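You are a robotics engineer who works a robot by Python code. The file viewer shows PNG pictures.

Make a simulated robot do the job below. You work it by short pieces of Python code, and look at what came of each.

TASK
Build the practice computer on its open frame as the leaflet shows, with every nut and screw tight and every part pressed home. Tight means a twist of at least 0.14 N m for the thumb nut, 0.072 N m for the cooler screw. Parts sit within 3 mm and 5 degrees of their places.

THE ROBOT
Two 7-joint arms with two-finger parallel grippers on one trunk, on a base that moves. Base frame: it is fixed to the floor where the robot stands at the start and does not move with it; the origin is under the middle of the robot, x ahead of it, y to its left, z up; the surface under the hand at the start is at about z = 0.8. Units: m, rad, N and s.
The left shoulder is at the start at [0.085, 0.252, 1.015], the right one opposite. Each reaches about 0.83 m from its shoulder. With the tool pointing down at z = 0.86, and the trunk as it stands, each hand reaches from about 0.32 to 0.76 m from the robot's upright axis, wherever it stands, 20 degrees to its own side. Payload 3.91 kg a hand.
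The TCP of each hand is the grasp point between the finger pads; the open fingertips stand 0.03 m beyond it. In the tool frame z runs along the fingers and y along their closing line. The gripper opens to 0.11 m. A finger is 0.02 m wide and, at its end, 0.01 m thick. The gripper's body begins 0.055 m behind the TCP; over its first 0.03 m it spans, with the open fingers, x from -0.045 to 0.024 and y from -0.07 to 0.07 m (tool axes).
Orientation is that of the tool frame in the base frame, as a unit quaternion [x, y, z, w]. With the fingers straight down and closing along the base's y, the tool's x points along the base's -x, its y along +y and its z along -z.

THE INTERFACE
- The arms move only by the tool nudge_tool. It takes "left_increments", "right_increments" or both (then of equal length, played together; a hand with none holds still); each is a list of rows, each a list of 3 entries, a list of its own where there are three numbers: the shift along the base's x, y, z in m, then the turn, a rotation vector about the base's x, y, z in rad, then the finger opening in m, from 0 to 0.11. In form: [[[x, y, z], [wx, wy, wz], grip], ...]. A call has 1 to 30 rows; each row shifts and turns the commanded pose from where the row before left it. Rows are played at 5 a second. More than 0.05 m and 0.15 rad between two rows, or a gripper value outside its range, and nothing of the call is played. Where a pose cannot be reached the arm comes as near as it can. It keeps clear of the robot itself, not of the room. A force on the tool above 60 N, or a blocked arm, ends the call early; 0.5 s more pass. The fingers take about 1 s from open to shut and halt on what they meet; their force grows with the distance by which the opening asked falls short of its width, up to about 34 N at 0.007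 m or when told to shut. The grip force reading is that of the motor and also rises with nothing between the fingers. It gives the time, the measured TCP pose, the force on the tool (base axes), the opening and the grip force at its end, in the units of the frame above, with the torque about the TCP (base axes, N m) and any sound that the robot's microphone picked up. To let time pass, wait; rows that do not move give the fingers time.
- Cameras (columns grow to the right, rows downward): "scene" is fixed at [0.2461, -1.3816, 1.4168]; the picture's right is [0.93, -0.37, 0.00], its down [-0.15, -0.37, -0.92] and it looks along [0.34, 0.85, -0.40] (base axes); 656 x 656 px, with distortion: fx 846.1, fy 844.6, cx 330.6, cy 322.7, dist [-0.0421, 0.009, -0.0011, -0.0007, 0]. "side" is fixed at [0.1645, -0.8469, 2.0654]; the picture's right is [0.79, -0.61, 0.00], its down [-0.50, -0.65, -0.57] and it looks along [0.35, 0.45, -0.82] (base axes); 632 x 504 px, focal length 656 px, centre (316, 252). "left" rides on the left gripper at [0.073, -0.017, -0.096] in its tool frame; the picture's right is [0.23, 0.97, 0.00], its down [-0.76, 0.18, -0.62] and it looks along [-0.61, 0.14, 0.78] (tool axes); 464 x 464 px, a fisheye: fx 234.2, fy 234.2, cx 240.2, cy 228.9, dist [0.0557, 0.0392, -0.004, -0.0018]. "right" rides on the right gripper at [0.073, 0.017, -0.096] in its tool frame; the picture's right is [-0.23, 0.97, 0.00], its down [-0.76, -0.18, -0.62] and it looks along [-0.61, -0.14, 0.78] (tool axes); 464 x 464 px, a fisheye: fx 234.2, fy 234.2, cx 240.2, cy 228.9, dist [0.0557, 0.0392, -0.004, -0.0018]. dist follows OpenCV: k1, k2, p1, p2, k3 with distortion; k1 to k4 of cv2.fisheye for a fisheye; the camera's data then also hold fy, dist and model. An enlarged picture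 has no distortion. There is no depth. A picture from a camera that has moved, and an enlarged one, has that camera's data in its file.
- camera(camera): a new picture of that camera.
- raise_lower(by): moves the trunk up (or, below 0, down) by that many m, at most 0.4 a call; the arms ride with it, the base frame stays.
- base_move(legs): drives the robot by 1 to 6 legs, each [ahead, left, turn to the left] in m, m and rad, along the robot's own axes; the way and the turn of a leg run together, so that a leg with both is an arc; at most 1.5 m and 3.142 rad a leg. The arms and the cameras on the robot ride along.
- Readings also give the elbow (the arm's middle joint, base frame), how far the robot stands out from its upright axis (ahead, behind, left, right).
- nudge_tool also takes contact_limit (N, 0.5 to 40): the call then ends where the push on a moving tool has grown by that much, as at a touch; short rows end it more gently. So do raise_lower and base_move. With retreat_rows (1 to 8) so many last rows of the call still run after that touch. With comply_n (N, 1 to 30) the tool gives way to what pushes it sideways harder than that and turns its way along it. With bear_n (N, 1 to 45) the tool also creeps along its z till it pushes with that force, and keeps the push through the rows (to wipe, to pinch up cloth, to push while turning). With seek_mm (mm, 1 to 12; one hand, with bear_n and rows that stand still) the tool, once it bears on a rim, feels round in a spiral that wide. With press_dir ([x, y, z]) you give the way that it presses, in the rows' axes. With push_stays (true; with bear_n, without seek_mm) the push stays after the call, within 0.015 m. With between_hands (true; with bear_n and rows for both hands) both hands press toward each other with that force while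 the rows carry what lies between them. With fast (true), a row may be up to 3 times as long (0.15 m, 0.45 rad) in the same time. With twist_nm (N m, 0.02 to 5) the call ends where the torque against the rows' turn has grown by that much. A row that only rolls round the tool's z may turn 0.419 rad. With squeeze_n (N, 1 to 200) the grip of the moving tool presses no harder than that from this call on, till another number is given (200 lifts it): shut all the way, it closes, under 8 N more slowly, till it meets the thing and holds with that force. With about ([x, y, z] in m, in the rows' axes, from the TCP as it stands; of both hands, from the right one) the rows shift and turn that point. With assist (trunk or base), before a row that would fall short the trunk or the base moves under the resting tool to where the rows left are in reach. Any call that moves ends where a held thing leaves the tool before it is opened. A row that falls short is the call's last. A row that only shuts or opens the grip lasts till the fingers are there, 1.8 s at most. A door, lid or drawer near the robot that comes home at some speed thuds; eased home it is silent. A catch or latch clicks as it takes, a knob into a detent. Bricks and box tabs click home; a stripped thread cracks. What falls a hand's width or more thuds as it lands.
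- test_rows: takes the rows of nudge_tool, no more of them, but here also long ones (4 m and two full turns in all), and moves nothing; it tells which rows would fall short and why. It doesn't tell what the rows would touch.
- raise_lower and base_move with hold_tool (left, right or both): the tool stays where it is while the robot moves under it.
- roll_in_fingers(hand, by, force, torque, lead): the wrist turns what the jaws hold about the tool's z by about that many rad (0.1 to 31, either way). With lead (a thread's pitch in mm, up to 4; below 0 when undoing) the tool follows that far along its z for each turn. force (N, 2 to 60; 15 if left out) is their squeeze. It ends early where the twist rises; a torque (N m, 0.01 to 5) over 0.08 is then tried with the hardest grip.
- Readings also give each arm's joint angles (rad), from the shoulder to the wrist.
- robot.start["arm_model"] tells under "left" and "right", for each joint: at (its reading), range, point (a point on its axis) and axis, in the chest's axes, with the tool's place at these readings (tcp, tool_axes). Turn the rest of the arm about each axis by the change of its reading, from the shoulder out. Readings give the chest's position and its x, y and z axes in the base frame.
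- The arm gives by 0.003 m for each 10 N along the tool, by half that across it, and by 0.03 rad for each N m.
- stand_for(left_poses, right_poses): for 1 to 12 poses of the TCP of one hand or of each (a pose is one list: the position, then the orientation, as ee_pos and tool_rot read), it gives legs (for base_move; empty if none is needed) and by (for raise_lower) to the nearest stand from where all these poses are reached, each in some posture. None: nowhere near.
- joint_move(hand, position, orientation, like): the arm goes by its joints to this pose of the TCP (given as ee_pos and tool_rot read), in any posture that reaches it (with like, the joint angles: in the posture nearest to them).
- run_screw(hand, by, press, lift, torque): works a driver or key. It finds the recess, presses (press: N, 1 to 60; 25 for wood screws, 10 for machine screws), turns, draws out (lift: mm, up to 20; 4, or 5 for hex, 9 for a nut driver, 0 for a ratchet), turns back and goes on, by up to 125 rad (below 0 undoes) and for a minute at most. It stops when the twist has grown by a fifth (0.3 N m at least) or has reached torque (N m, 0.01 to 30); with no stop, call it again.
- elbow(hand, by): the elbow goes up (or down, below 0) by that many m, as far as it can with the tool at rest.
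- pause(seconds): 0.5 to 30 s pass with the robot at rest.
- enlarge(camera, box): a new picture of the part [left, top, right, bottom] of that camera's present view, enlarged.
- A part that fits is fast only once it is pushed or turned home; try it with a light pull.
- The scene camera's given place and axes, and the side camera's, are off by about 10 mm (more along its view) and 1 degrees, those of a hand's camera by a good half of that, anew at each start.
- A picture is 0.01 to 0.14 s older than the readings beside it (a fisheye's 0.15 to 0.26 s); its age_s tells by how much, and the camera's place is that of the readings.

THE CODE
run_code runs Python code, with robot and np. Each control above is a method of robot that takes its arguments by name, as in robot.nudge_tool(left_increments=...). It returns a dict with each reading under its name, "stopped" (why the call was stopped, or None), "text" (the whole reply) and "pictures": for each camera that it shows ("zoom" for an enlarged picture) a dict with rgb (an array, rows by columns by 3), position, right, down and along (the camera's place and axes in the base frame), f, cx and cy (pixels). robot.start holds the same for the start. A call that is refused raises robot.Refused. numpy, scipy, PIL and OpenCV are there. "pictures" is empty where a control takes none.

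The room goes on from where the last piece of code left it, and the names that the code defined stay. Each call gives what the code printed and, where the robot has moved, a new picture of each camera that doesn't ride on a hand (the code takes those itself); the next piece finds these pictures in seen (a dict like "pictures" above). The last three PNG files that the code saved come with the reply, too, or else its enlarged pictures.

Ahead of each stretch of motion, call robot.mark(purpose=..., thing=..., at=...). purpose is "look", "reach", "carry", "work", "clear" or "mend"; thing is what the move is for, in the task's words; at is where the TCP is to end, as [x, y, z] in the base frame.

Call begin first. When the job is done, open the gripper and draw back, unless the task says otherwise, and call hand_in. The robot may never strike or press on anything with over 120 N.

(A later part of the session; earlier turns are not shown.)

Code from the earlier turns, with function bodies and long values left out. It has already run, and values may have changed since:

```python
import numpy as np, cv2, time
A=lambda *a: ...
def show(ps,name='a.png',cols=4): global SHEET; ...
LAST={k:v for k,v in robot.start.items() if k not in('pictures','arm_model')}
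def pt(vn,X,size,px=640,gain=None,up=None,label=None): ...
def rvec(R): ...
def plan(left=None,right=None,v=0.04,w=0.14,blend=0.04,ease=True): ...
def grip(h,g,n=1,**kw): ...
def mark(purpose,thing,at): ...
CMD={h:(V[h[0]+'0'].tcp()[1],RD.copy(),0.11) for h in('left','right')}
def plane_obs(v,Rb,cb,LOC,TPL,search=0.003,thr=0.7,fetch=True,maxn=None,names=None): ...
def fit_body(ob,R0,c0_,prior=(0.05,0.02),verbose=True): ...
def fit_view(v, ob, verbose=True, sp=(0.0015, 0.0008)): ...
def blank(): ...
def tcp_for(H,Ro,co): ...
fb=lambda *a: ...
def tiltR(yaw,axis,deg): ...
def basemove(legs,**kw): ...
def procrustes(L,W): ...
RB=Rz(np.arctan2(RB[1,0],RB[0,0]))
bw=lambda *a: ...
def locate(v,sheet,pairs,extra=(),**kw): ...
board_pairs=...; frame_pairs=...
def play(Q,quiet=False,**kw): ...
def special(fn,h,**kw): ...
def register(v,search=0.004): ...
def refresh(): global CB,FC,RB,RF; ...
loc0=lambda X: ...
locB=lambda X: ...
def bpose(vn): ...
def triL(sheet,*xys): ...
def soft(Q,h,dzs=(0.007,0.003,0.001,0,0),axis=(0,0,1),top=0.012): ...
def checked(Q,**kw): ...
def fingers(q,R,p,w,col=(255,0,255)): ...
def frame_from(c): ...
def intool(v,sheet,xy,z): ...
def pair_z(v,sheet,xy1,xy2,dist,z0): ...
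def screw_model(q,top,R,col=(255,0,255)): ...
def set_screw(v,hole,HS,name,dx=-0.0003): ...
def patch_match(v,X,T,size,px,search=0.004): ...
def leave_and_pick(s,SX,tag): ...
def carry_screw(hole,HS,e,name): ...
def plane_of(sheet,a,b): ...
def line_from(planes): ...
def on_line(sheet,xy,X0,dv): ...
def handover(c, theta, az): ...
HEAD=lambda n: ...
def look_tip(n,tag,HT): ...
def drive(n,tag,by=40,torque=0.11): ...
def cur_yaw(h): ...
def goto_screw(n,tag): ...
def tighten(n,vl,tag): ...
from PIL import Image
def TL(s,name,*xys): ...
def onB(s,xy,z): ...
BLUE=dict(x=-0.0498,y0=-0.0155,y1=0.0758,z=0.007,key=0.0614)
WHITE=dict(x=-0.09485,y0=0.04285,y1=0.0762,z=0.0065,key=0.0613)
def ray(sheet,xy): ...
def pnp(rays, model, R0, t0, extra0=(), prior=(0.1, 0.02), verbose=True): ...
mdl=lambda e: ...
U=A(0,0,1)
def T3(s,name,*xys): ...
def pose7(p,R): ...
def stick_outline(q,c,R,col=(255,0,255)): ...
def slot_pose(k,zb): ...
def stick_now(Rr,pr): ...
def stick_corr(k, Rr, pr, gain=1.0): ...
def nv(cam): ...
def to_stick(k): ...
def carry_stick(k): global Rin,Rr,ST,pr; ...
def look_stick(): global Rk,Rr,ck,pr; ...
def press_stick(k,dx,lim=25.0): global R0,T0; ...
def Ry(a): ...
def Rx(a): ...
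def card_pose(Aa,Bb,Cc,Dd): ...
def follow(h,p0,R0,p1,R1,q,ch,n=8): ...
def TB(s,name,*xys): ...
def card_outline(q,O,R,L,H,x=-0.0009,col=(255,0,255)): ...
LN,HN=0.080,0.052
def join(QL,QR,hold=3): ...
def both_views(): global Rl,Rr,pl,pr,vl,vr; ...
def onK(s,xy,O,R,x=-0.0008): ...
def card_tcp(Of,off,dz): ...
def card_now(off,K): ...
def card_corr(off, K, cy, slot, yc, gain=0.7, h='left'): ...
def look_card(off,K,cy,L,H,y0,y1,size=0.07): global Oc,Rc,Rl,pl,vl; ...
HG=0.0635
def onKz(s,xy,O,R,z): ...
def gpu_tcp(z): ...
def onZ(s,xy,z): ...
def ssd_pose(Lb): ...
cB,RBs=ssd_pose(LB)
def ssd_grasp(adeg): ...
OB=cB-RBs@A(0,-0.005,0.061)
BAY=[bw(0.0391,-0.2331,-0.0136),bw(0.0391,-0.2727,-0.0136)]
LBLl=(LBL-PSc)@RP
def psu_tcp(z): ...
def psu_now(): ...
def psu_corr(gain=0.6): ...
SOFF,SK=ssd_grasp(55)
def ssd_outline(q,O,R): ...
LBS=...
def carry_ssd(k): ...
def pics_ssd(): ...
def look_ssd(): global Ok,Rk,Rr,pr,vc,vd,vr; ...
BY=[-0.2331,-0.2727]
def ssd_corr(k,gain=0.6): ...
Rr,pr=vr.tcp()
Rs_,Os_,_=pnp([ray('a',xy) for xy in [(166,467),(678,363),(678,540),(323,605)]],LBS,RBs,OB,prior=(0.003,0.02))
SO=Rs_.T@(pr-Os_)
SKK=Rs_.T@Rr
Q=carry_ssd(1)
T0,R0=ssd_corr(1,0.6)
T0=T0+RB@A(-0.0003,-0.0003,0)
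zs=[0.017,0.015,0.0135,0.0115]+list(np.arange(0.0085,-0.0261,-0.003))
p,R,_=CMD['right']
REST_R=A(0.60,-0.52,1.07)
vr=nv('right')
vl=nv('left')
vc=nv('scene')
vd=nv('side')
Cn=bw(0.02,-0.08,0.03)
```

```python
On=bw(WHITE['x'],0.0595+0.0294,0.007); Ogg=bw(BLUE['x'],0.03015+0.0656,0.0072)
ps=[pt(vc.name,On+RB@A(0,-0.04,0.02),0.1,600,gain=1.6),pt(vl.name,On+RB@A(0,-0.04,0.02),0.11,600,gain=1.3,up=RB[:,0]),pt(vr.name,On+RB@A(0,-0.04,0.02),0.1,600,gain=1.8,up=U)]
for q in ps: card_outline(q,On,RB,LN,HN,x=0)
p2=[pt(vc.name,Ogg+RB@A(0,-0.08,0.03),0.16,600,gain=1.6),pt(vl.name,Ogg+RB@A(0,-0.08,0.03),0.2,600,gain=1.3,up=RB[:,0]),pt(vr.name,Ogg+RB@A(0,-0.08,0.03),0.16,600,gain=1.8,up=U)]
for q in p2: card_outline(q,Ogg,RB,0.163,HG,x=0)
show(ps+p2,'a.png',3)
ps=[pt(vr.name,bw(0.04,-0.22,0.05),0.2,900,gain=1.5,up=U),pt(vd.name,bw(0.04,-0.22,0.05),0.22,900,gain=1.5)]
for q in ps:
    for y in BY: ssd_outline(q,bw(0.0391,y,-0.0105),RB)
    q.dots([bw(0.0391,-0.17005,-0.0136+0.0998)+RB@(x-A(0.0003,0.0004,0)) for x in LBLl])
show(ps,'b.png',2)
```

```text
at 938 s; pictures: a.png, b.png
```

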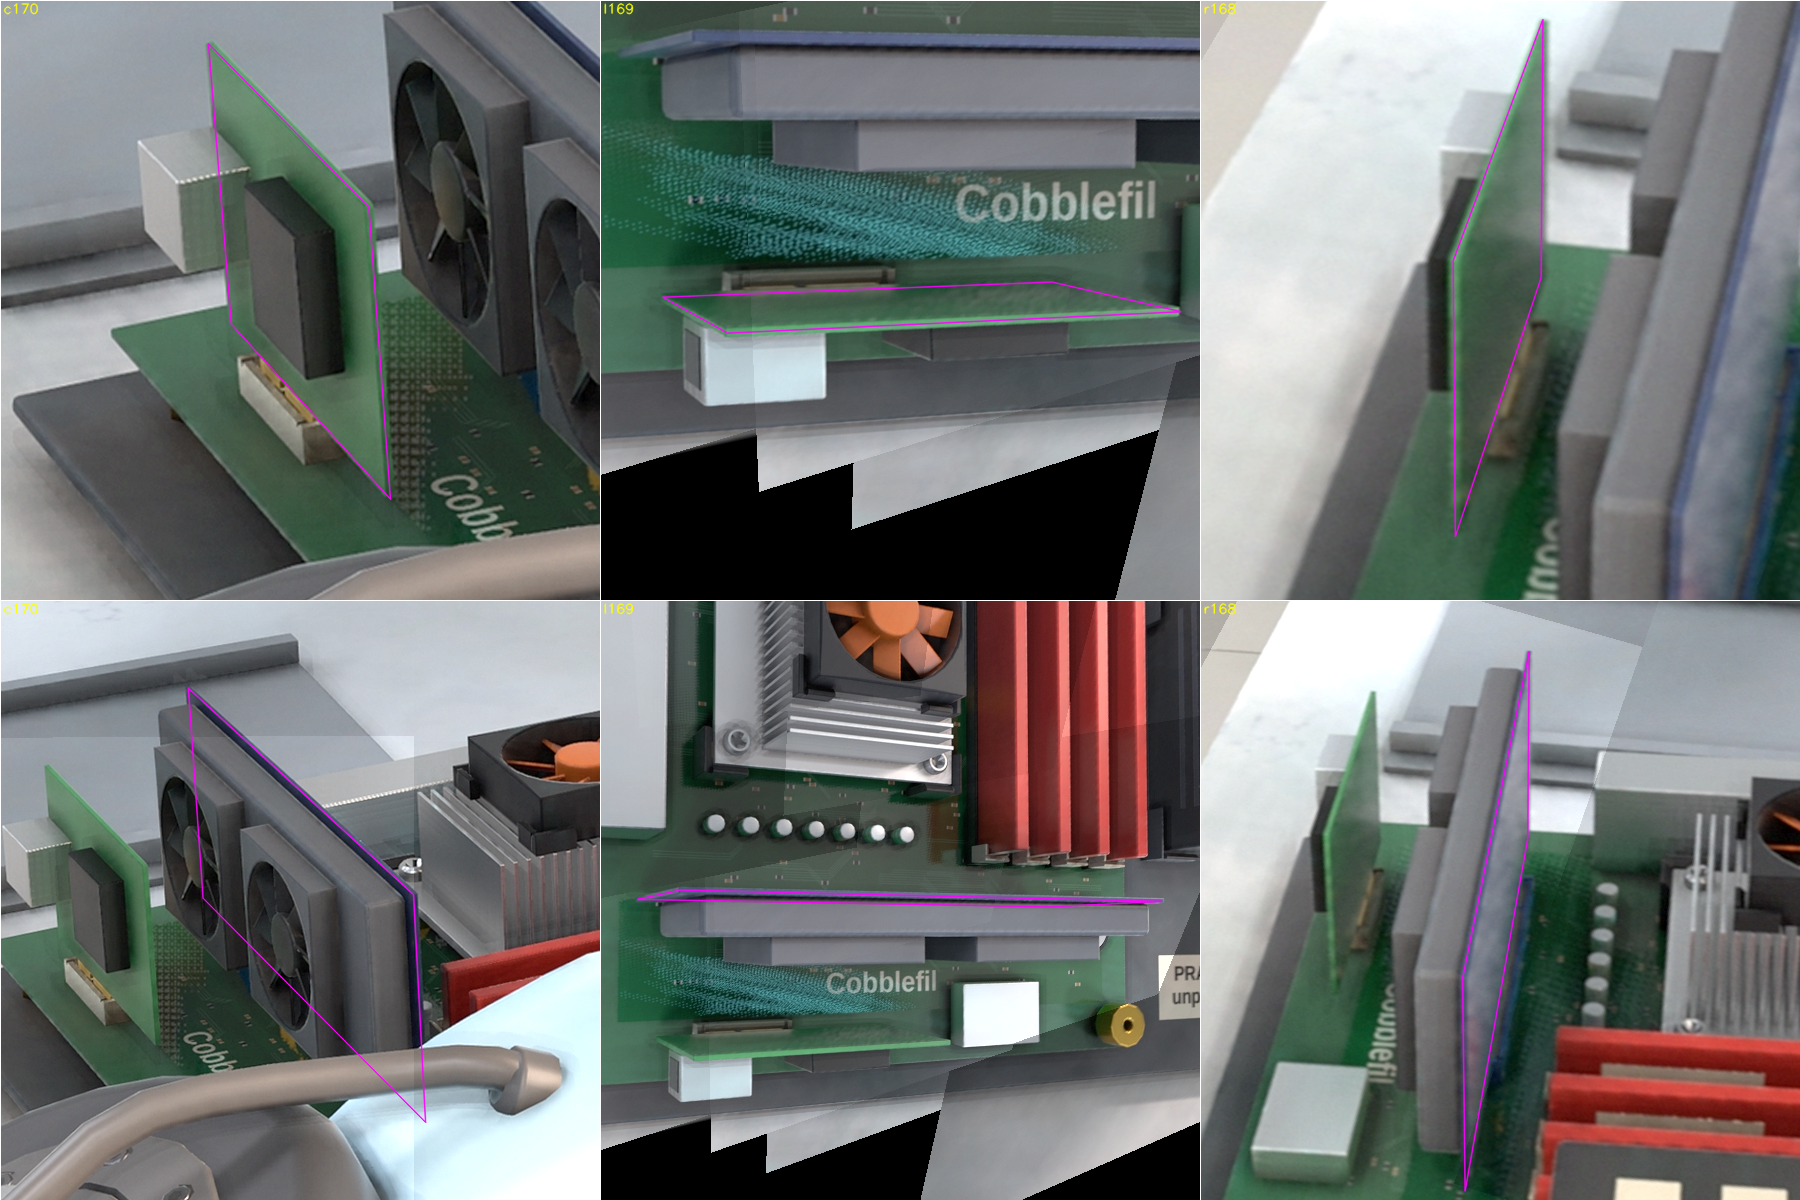

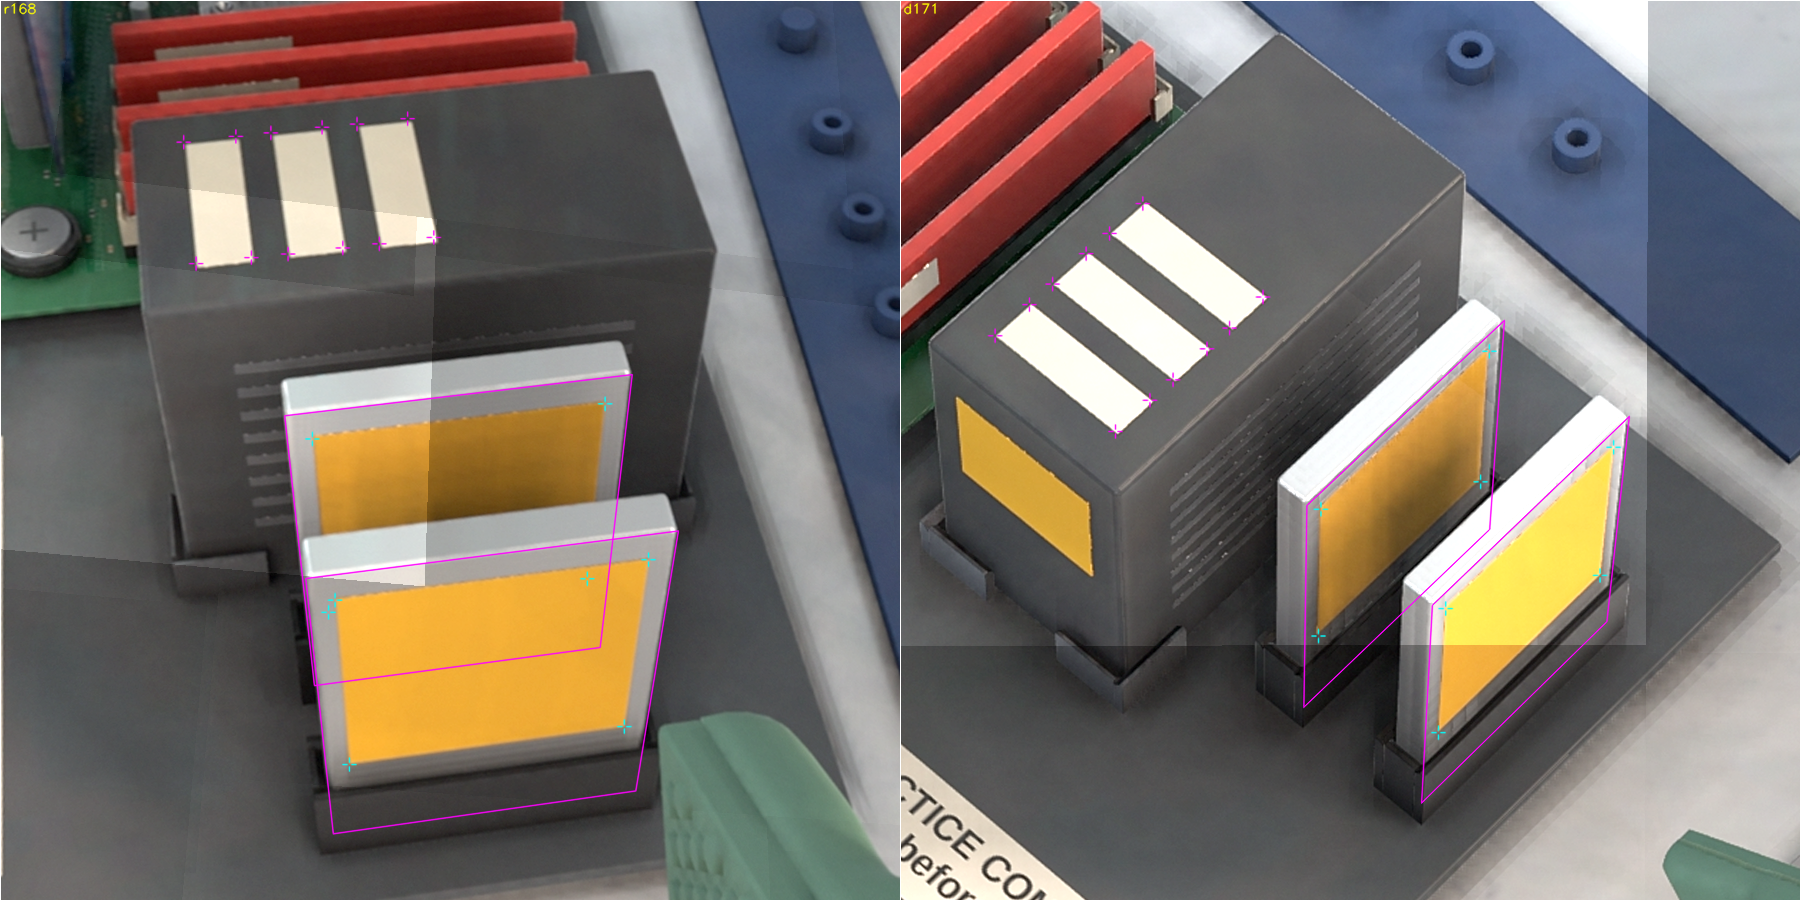

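```python
s0=robot.start['pictures']; a=robot.camera(camera='scene')['pictures']['scene']['rgb']; b=robot.camera(camera='side')['pictures']['side']['rgb']
Image.fromarray(np.hstack([s0['scene']['rgb'],a])).save('a.png'); Image.fromarray(np.hstack([s0['side']['rgb'],b])).save('b.png')
print(LAST['left_width'],LAST['right_width'],LAST['left_wrist_force'],LAST['right_wrist_force'])
```

```text
0.0802 0.0905 [-0.7, -0.3, -0.4] [1.1, -0.6, 0.1]
at 938 s; pictures: a.png, b.png
```

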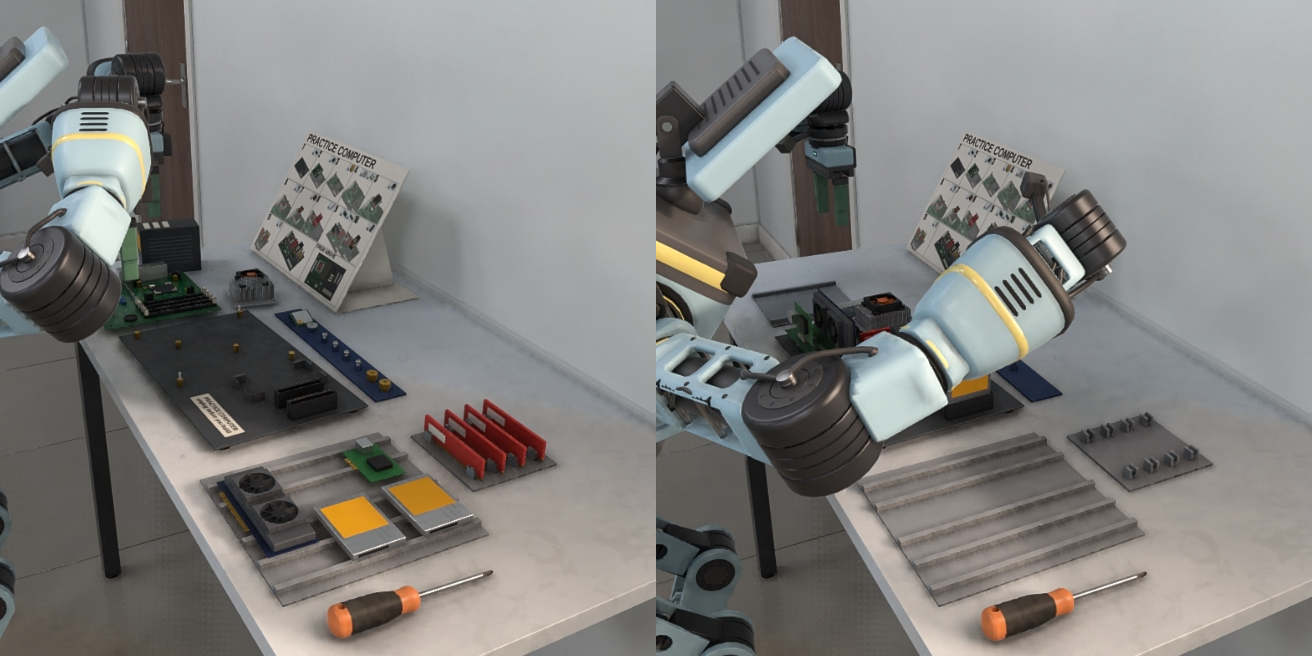

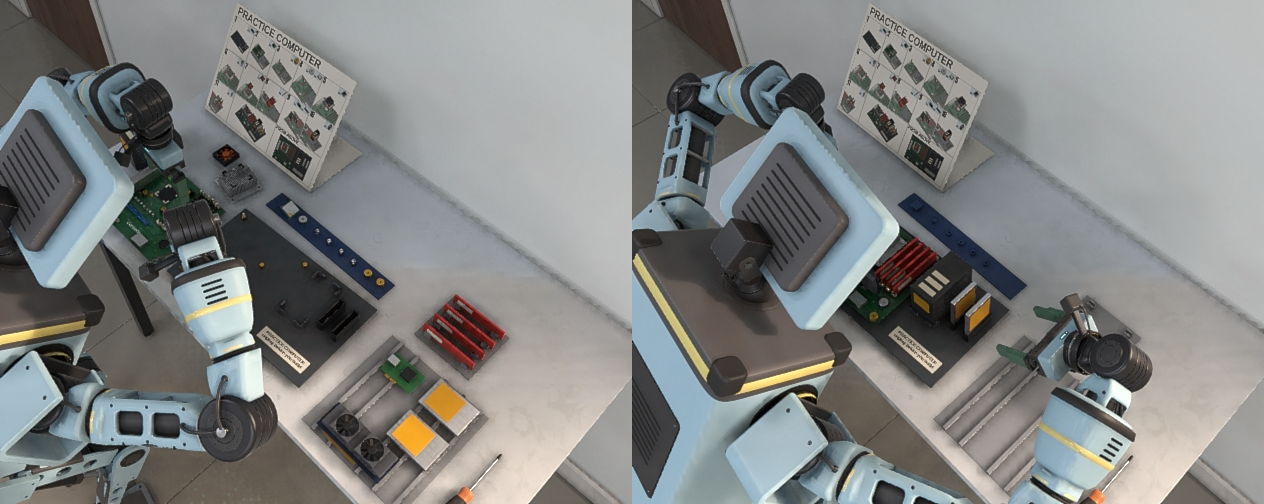

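Request:
hand_in()

```text
Handed in.
```

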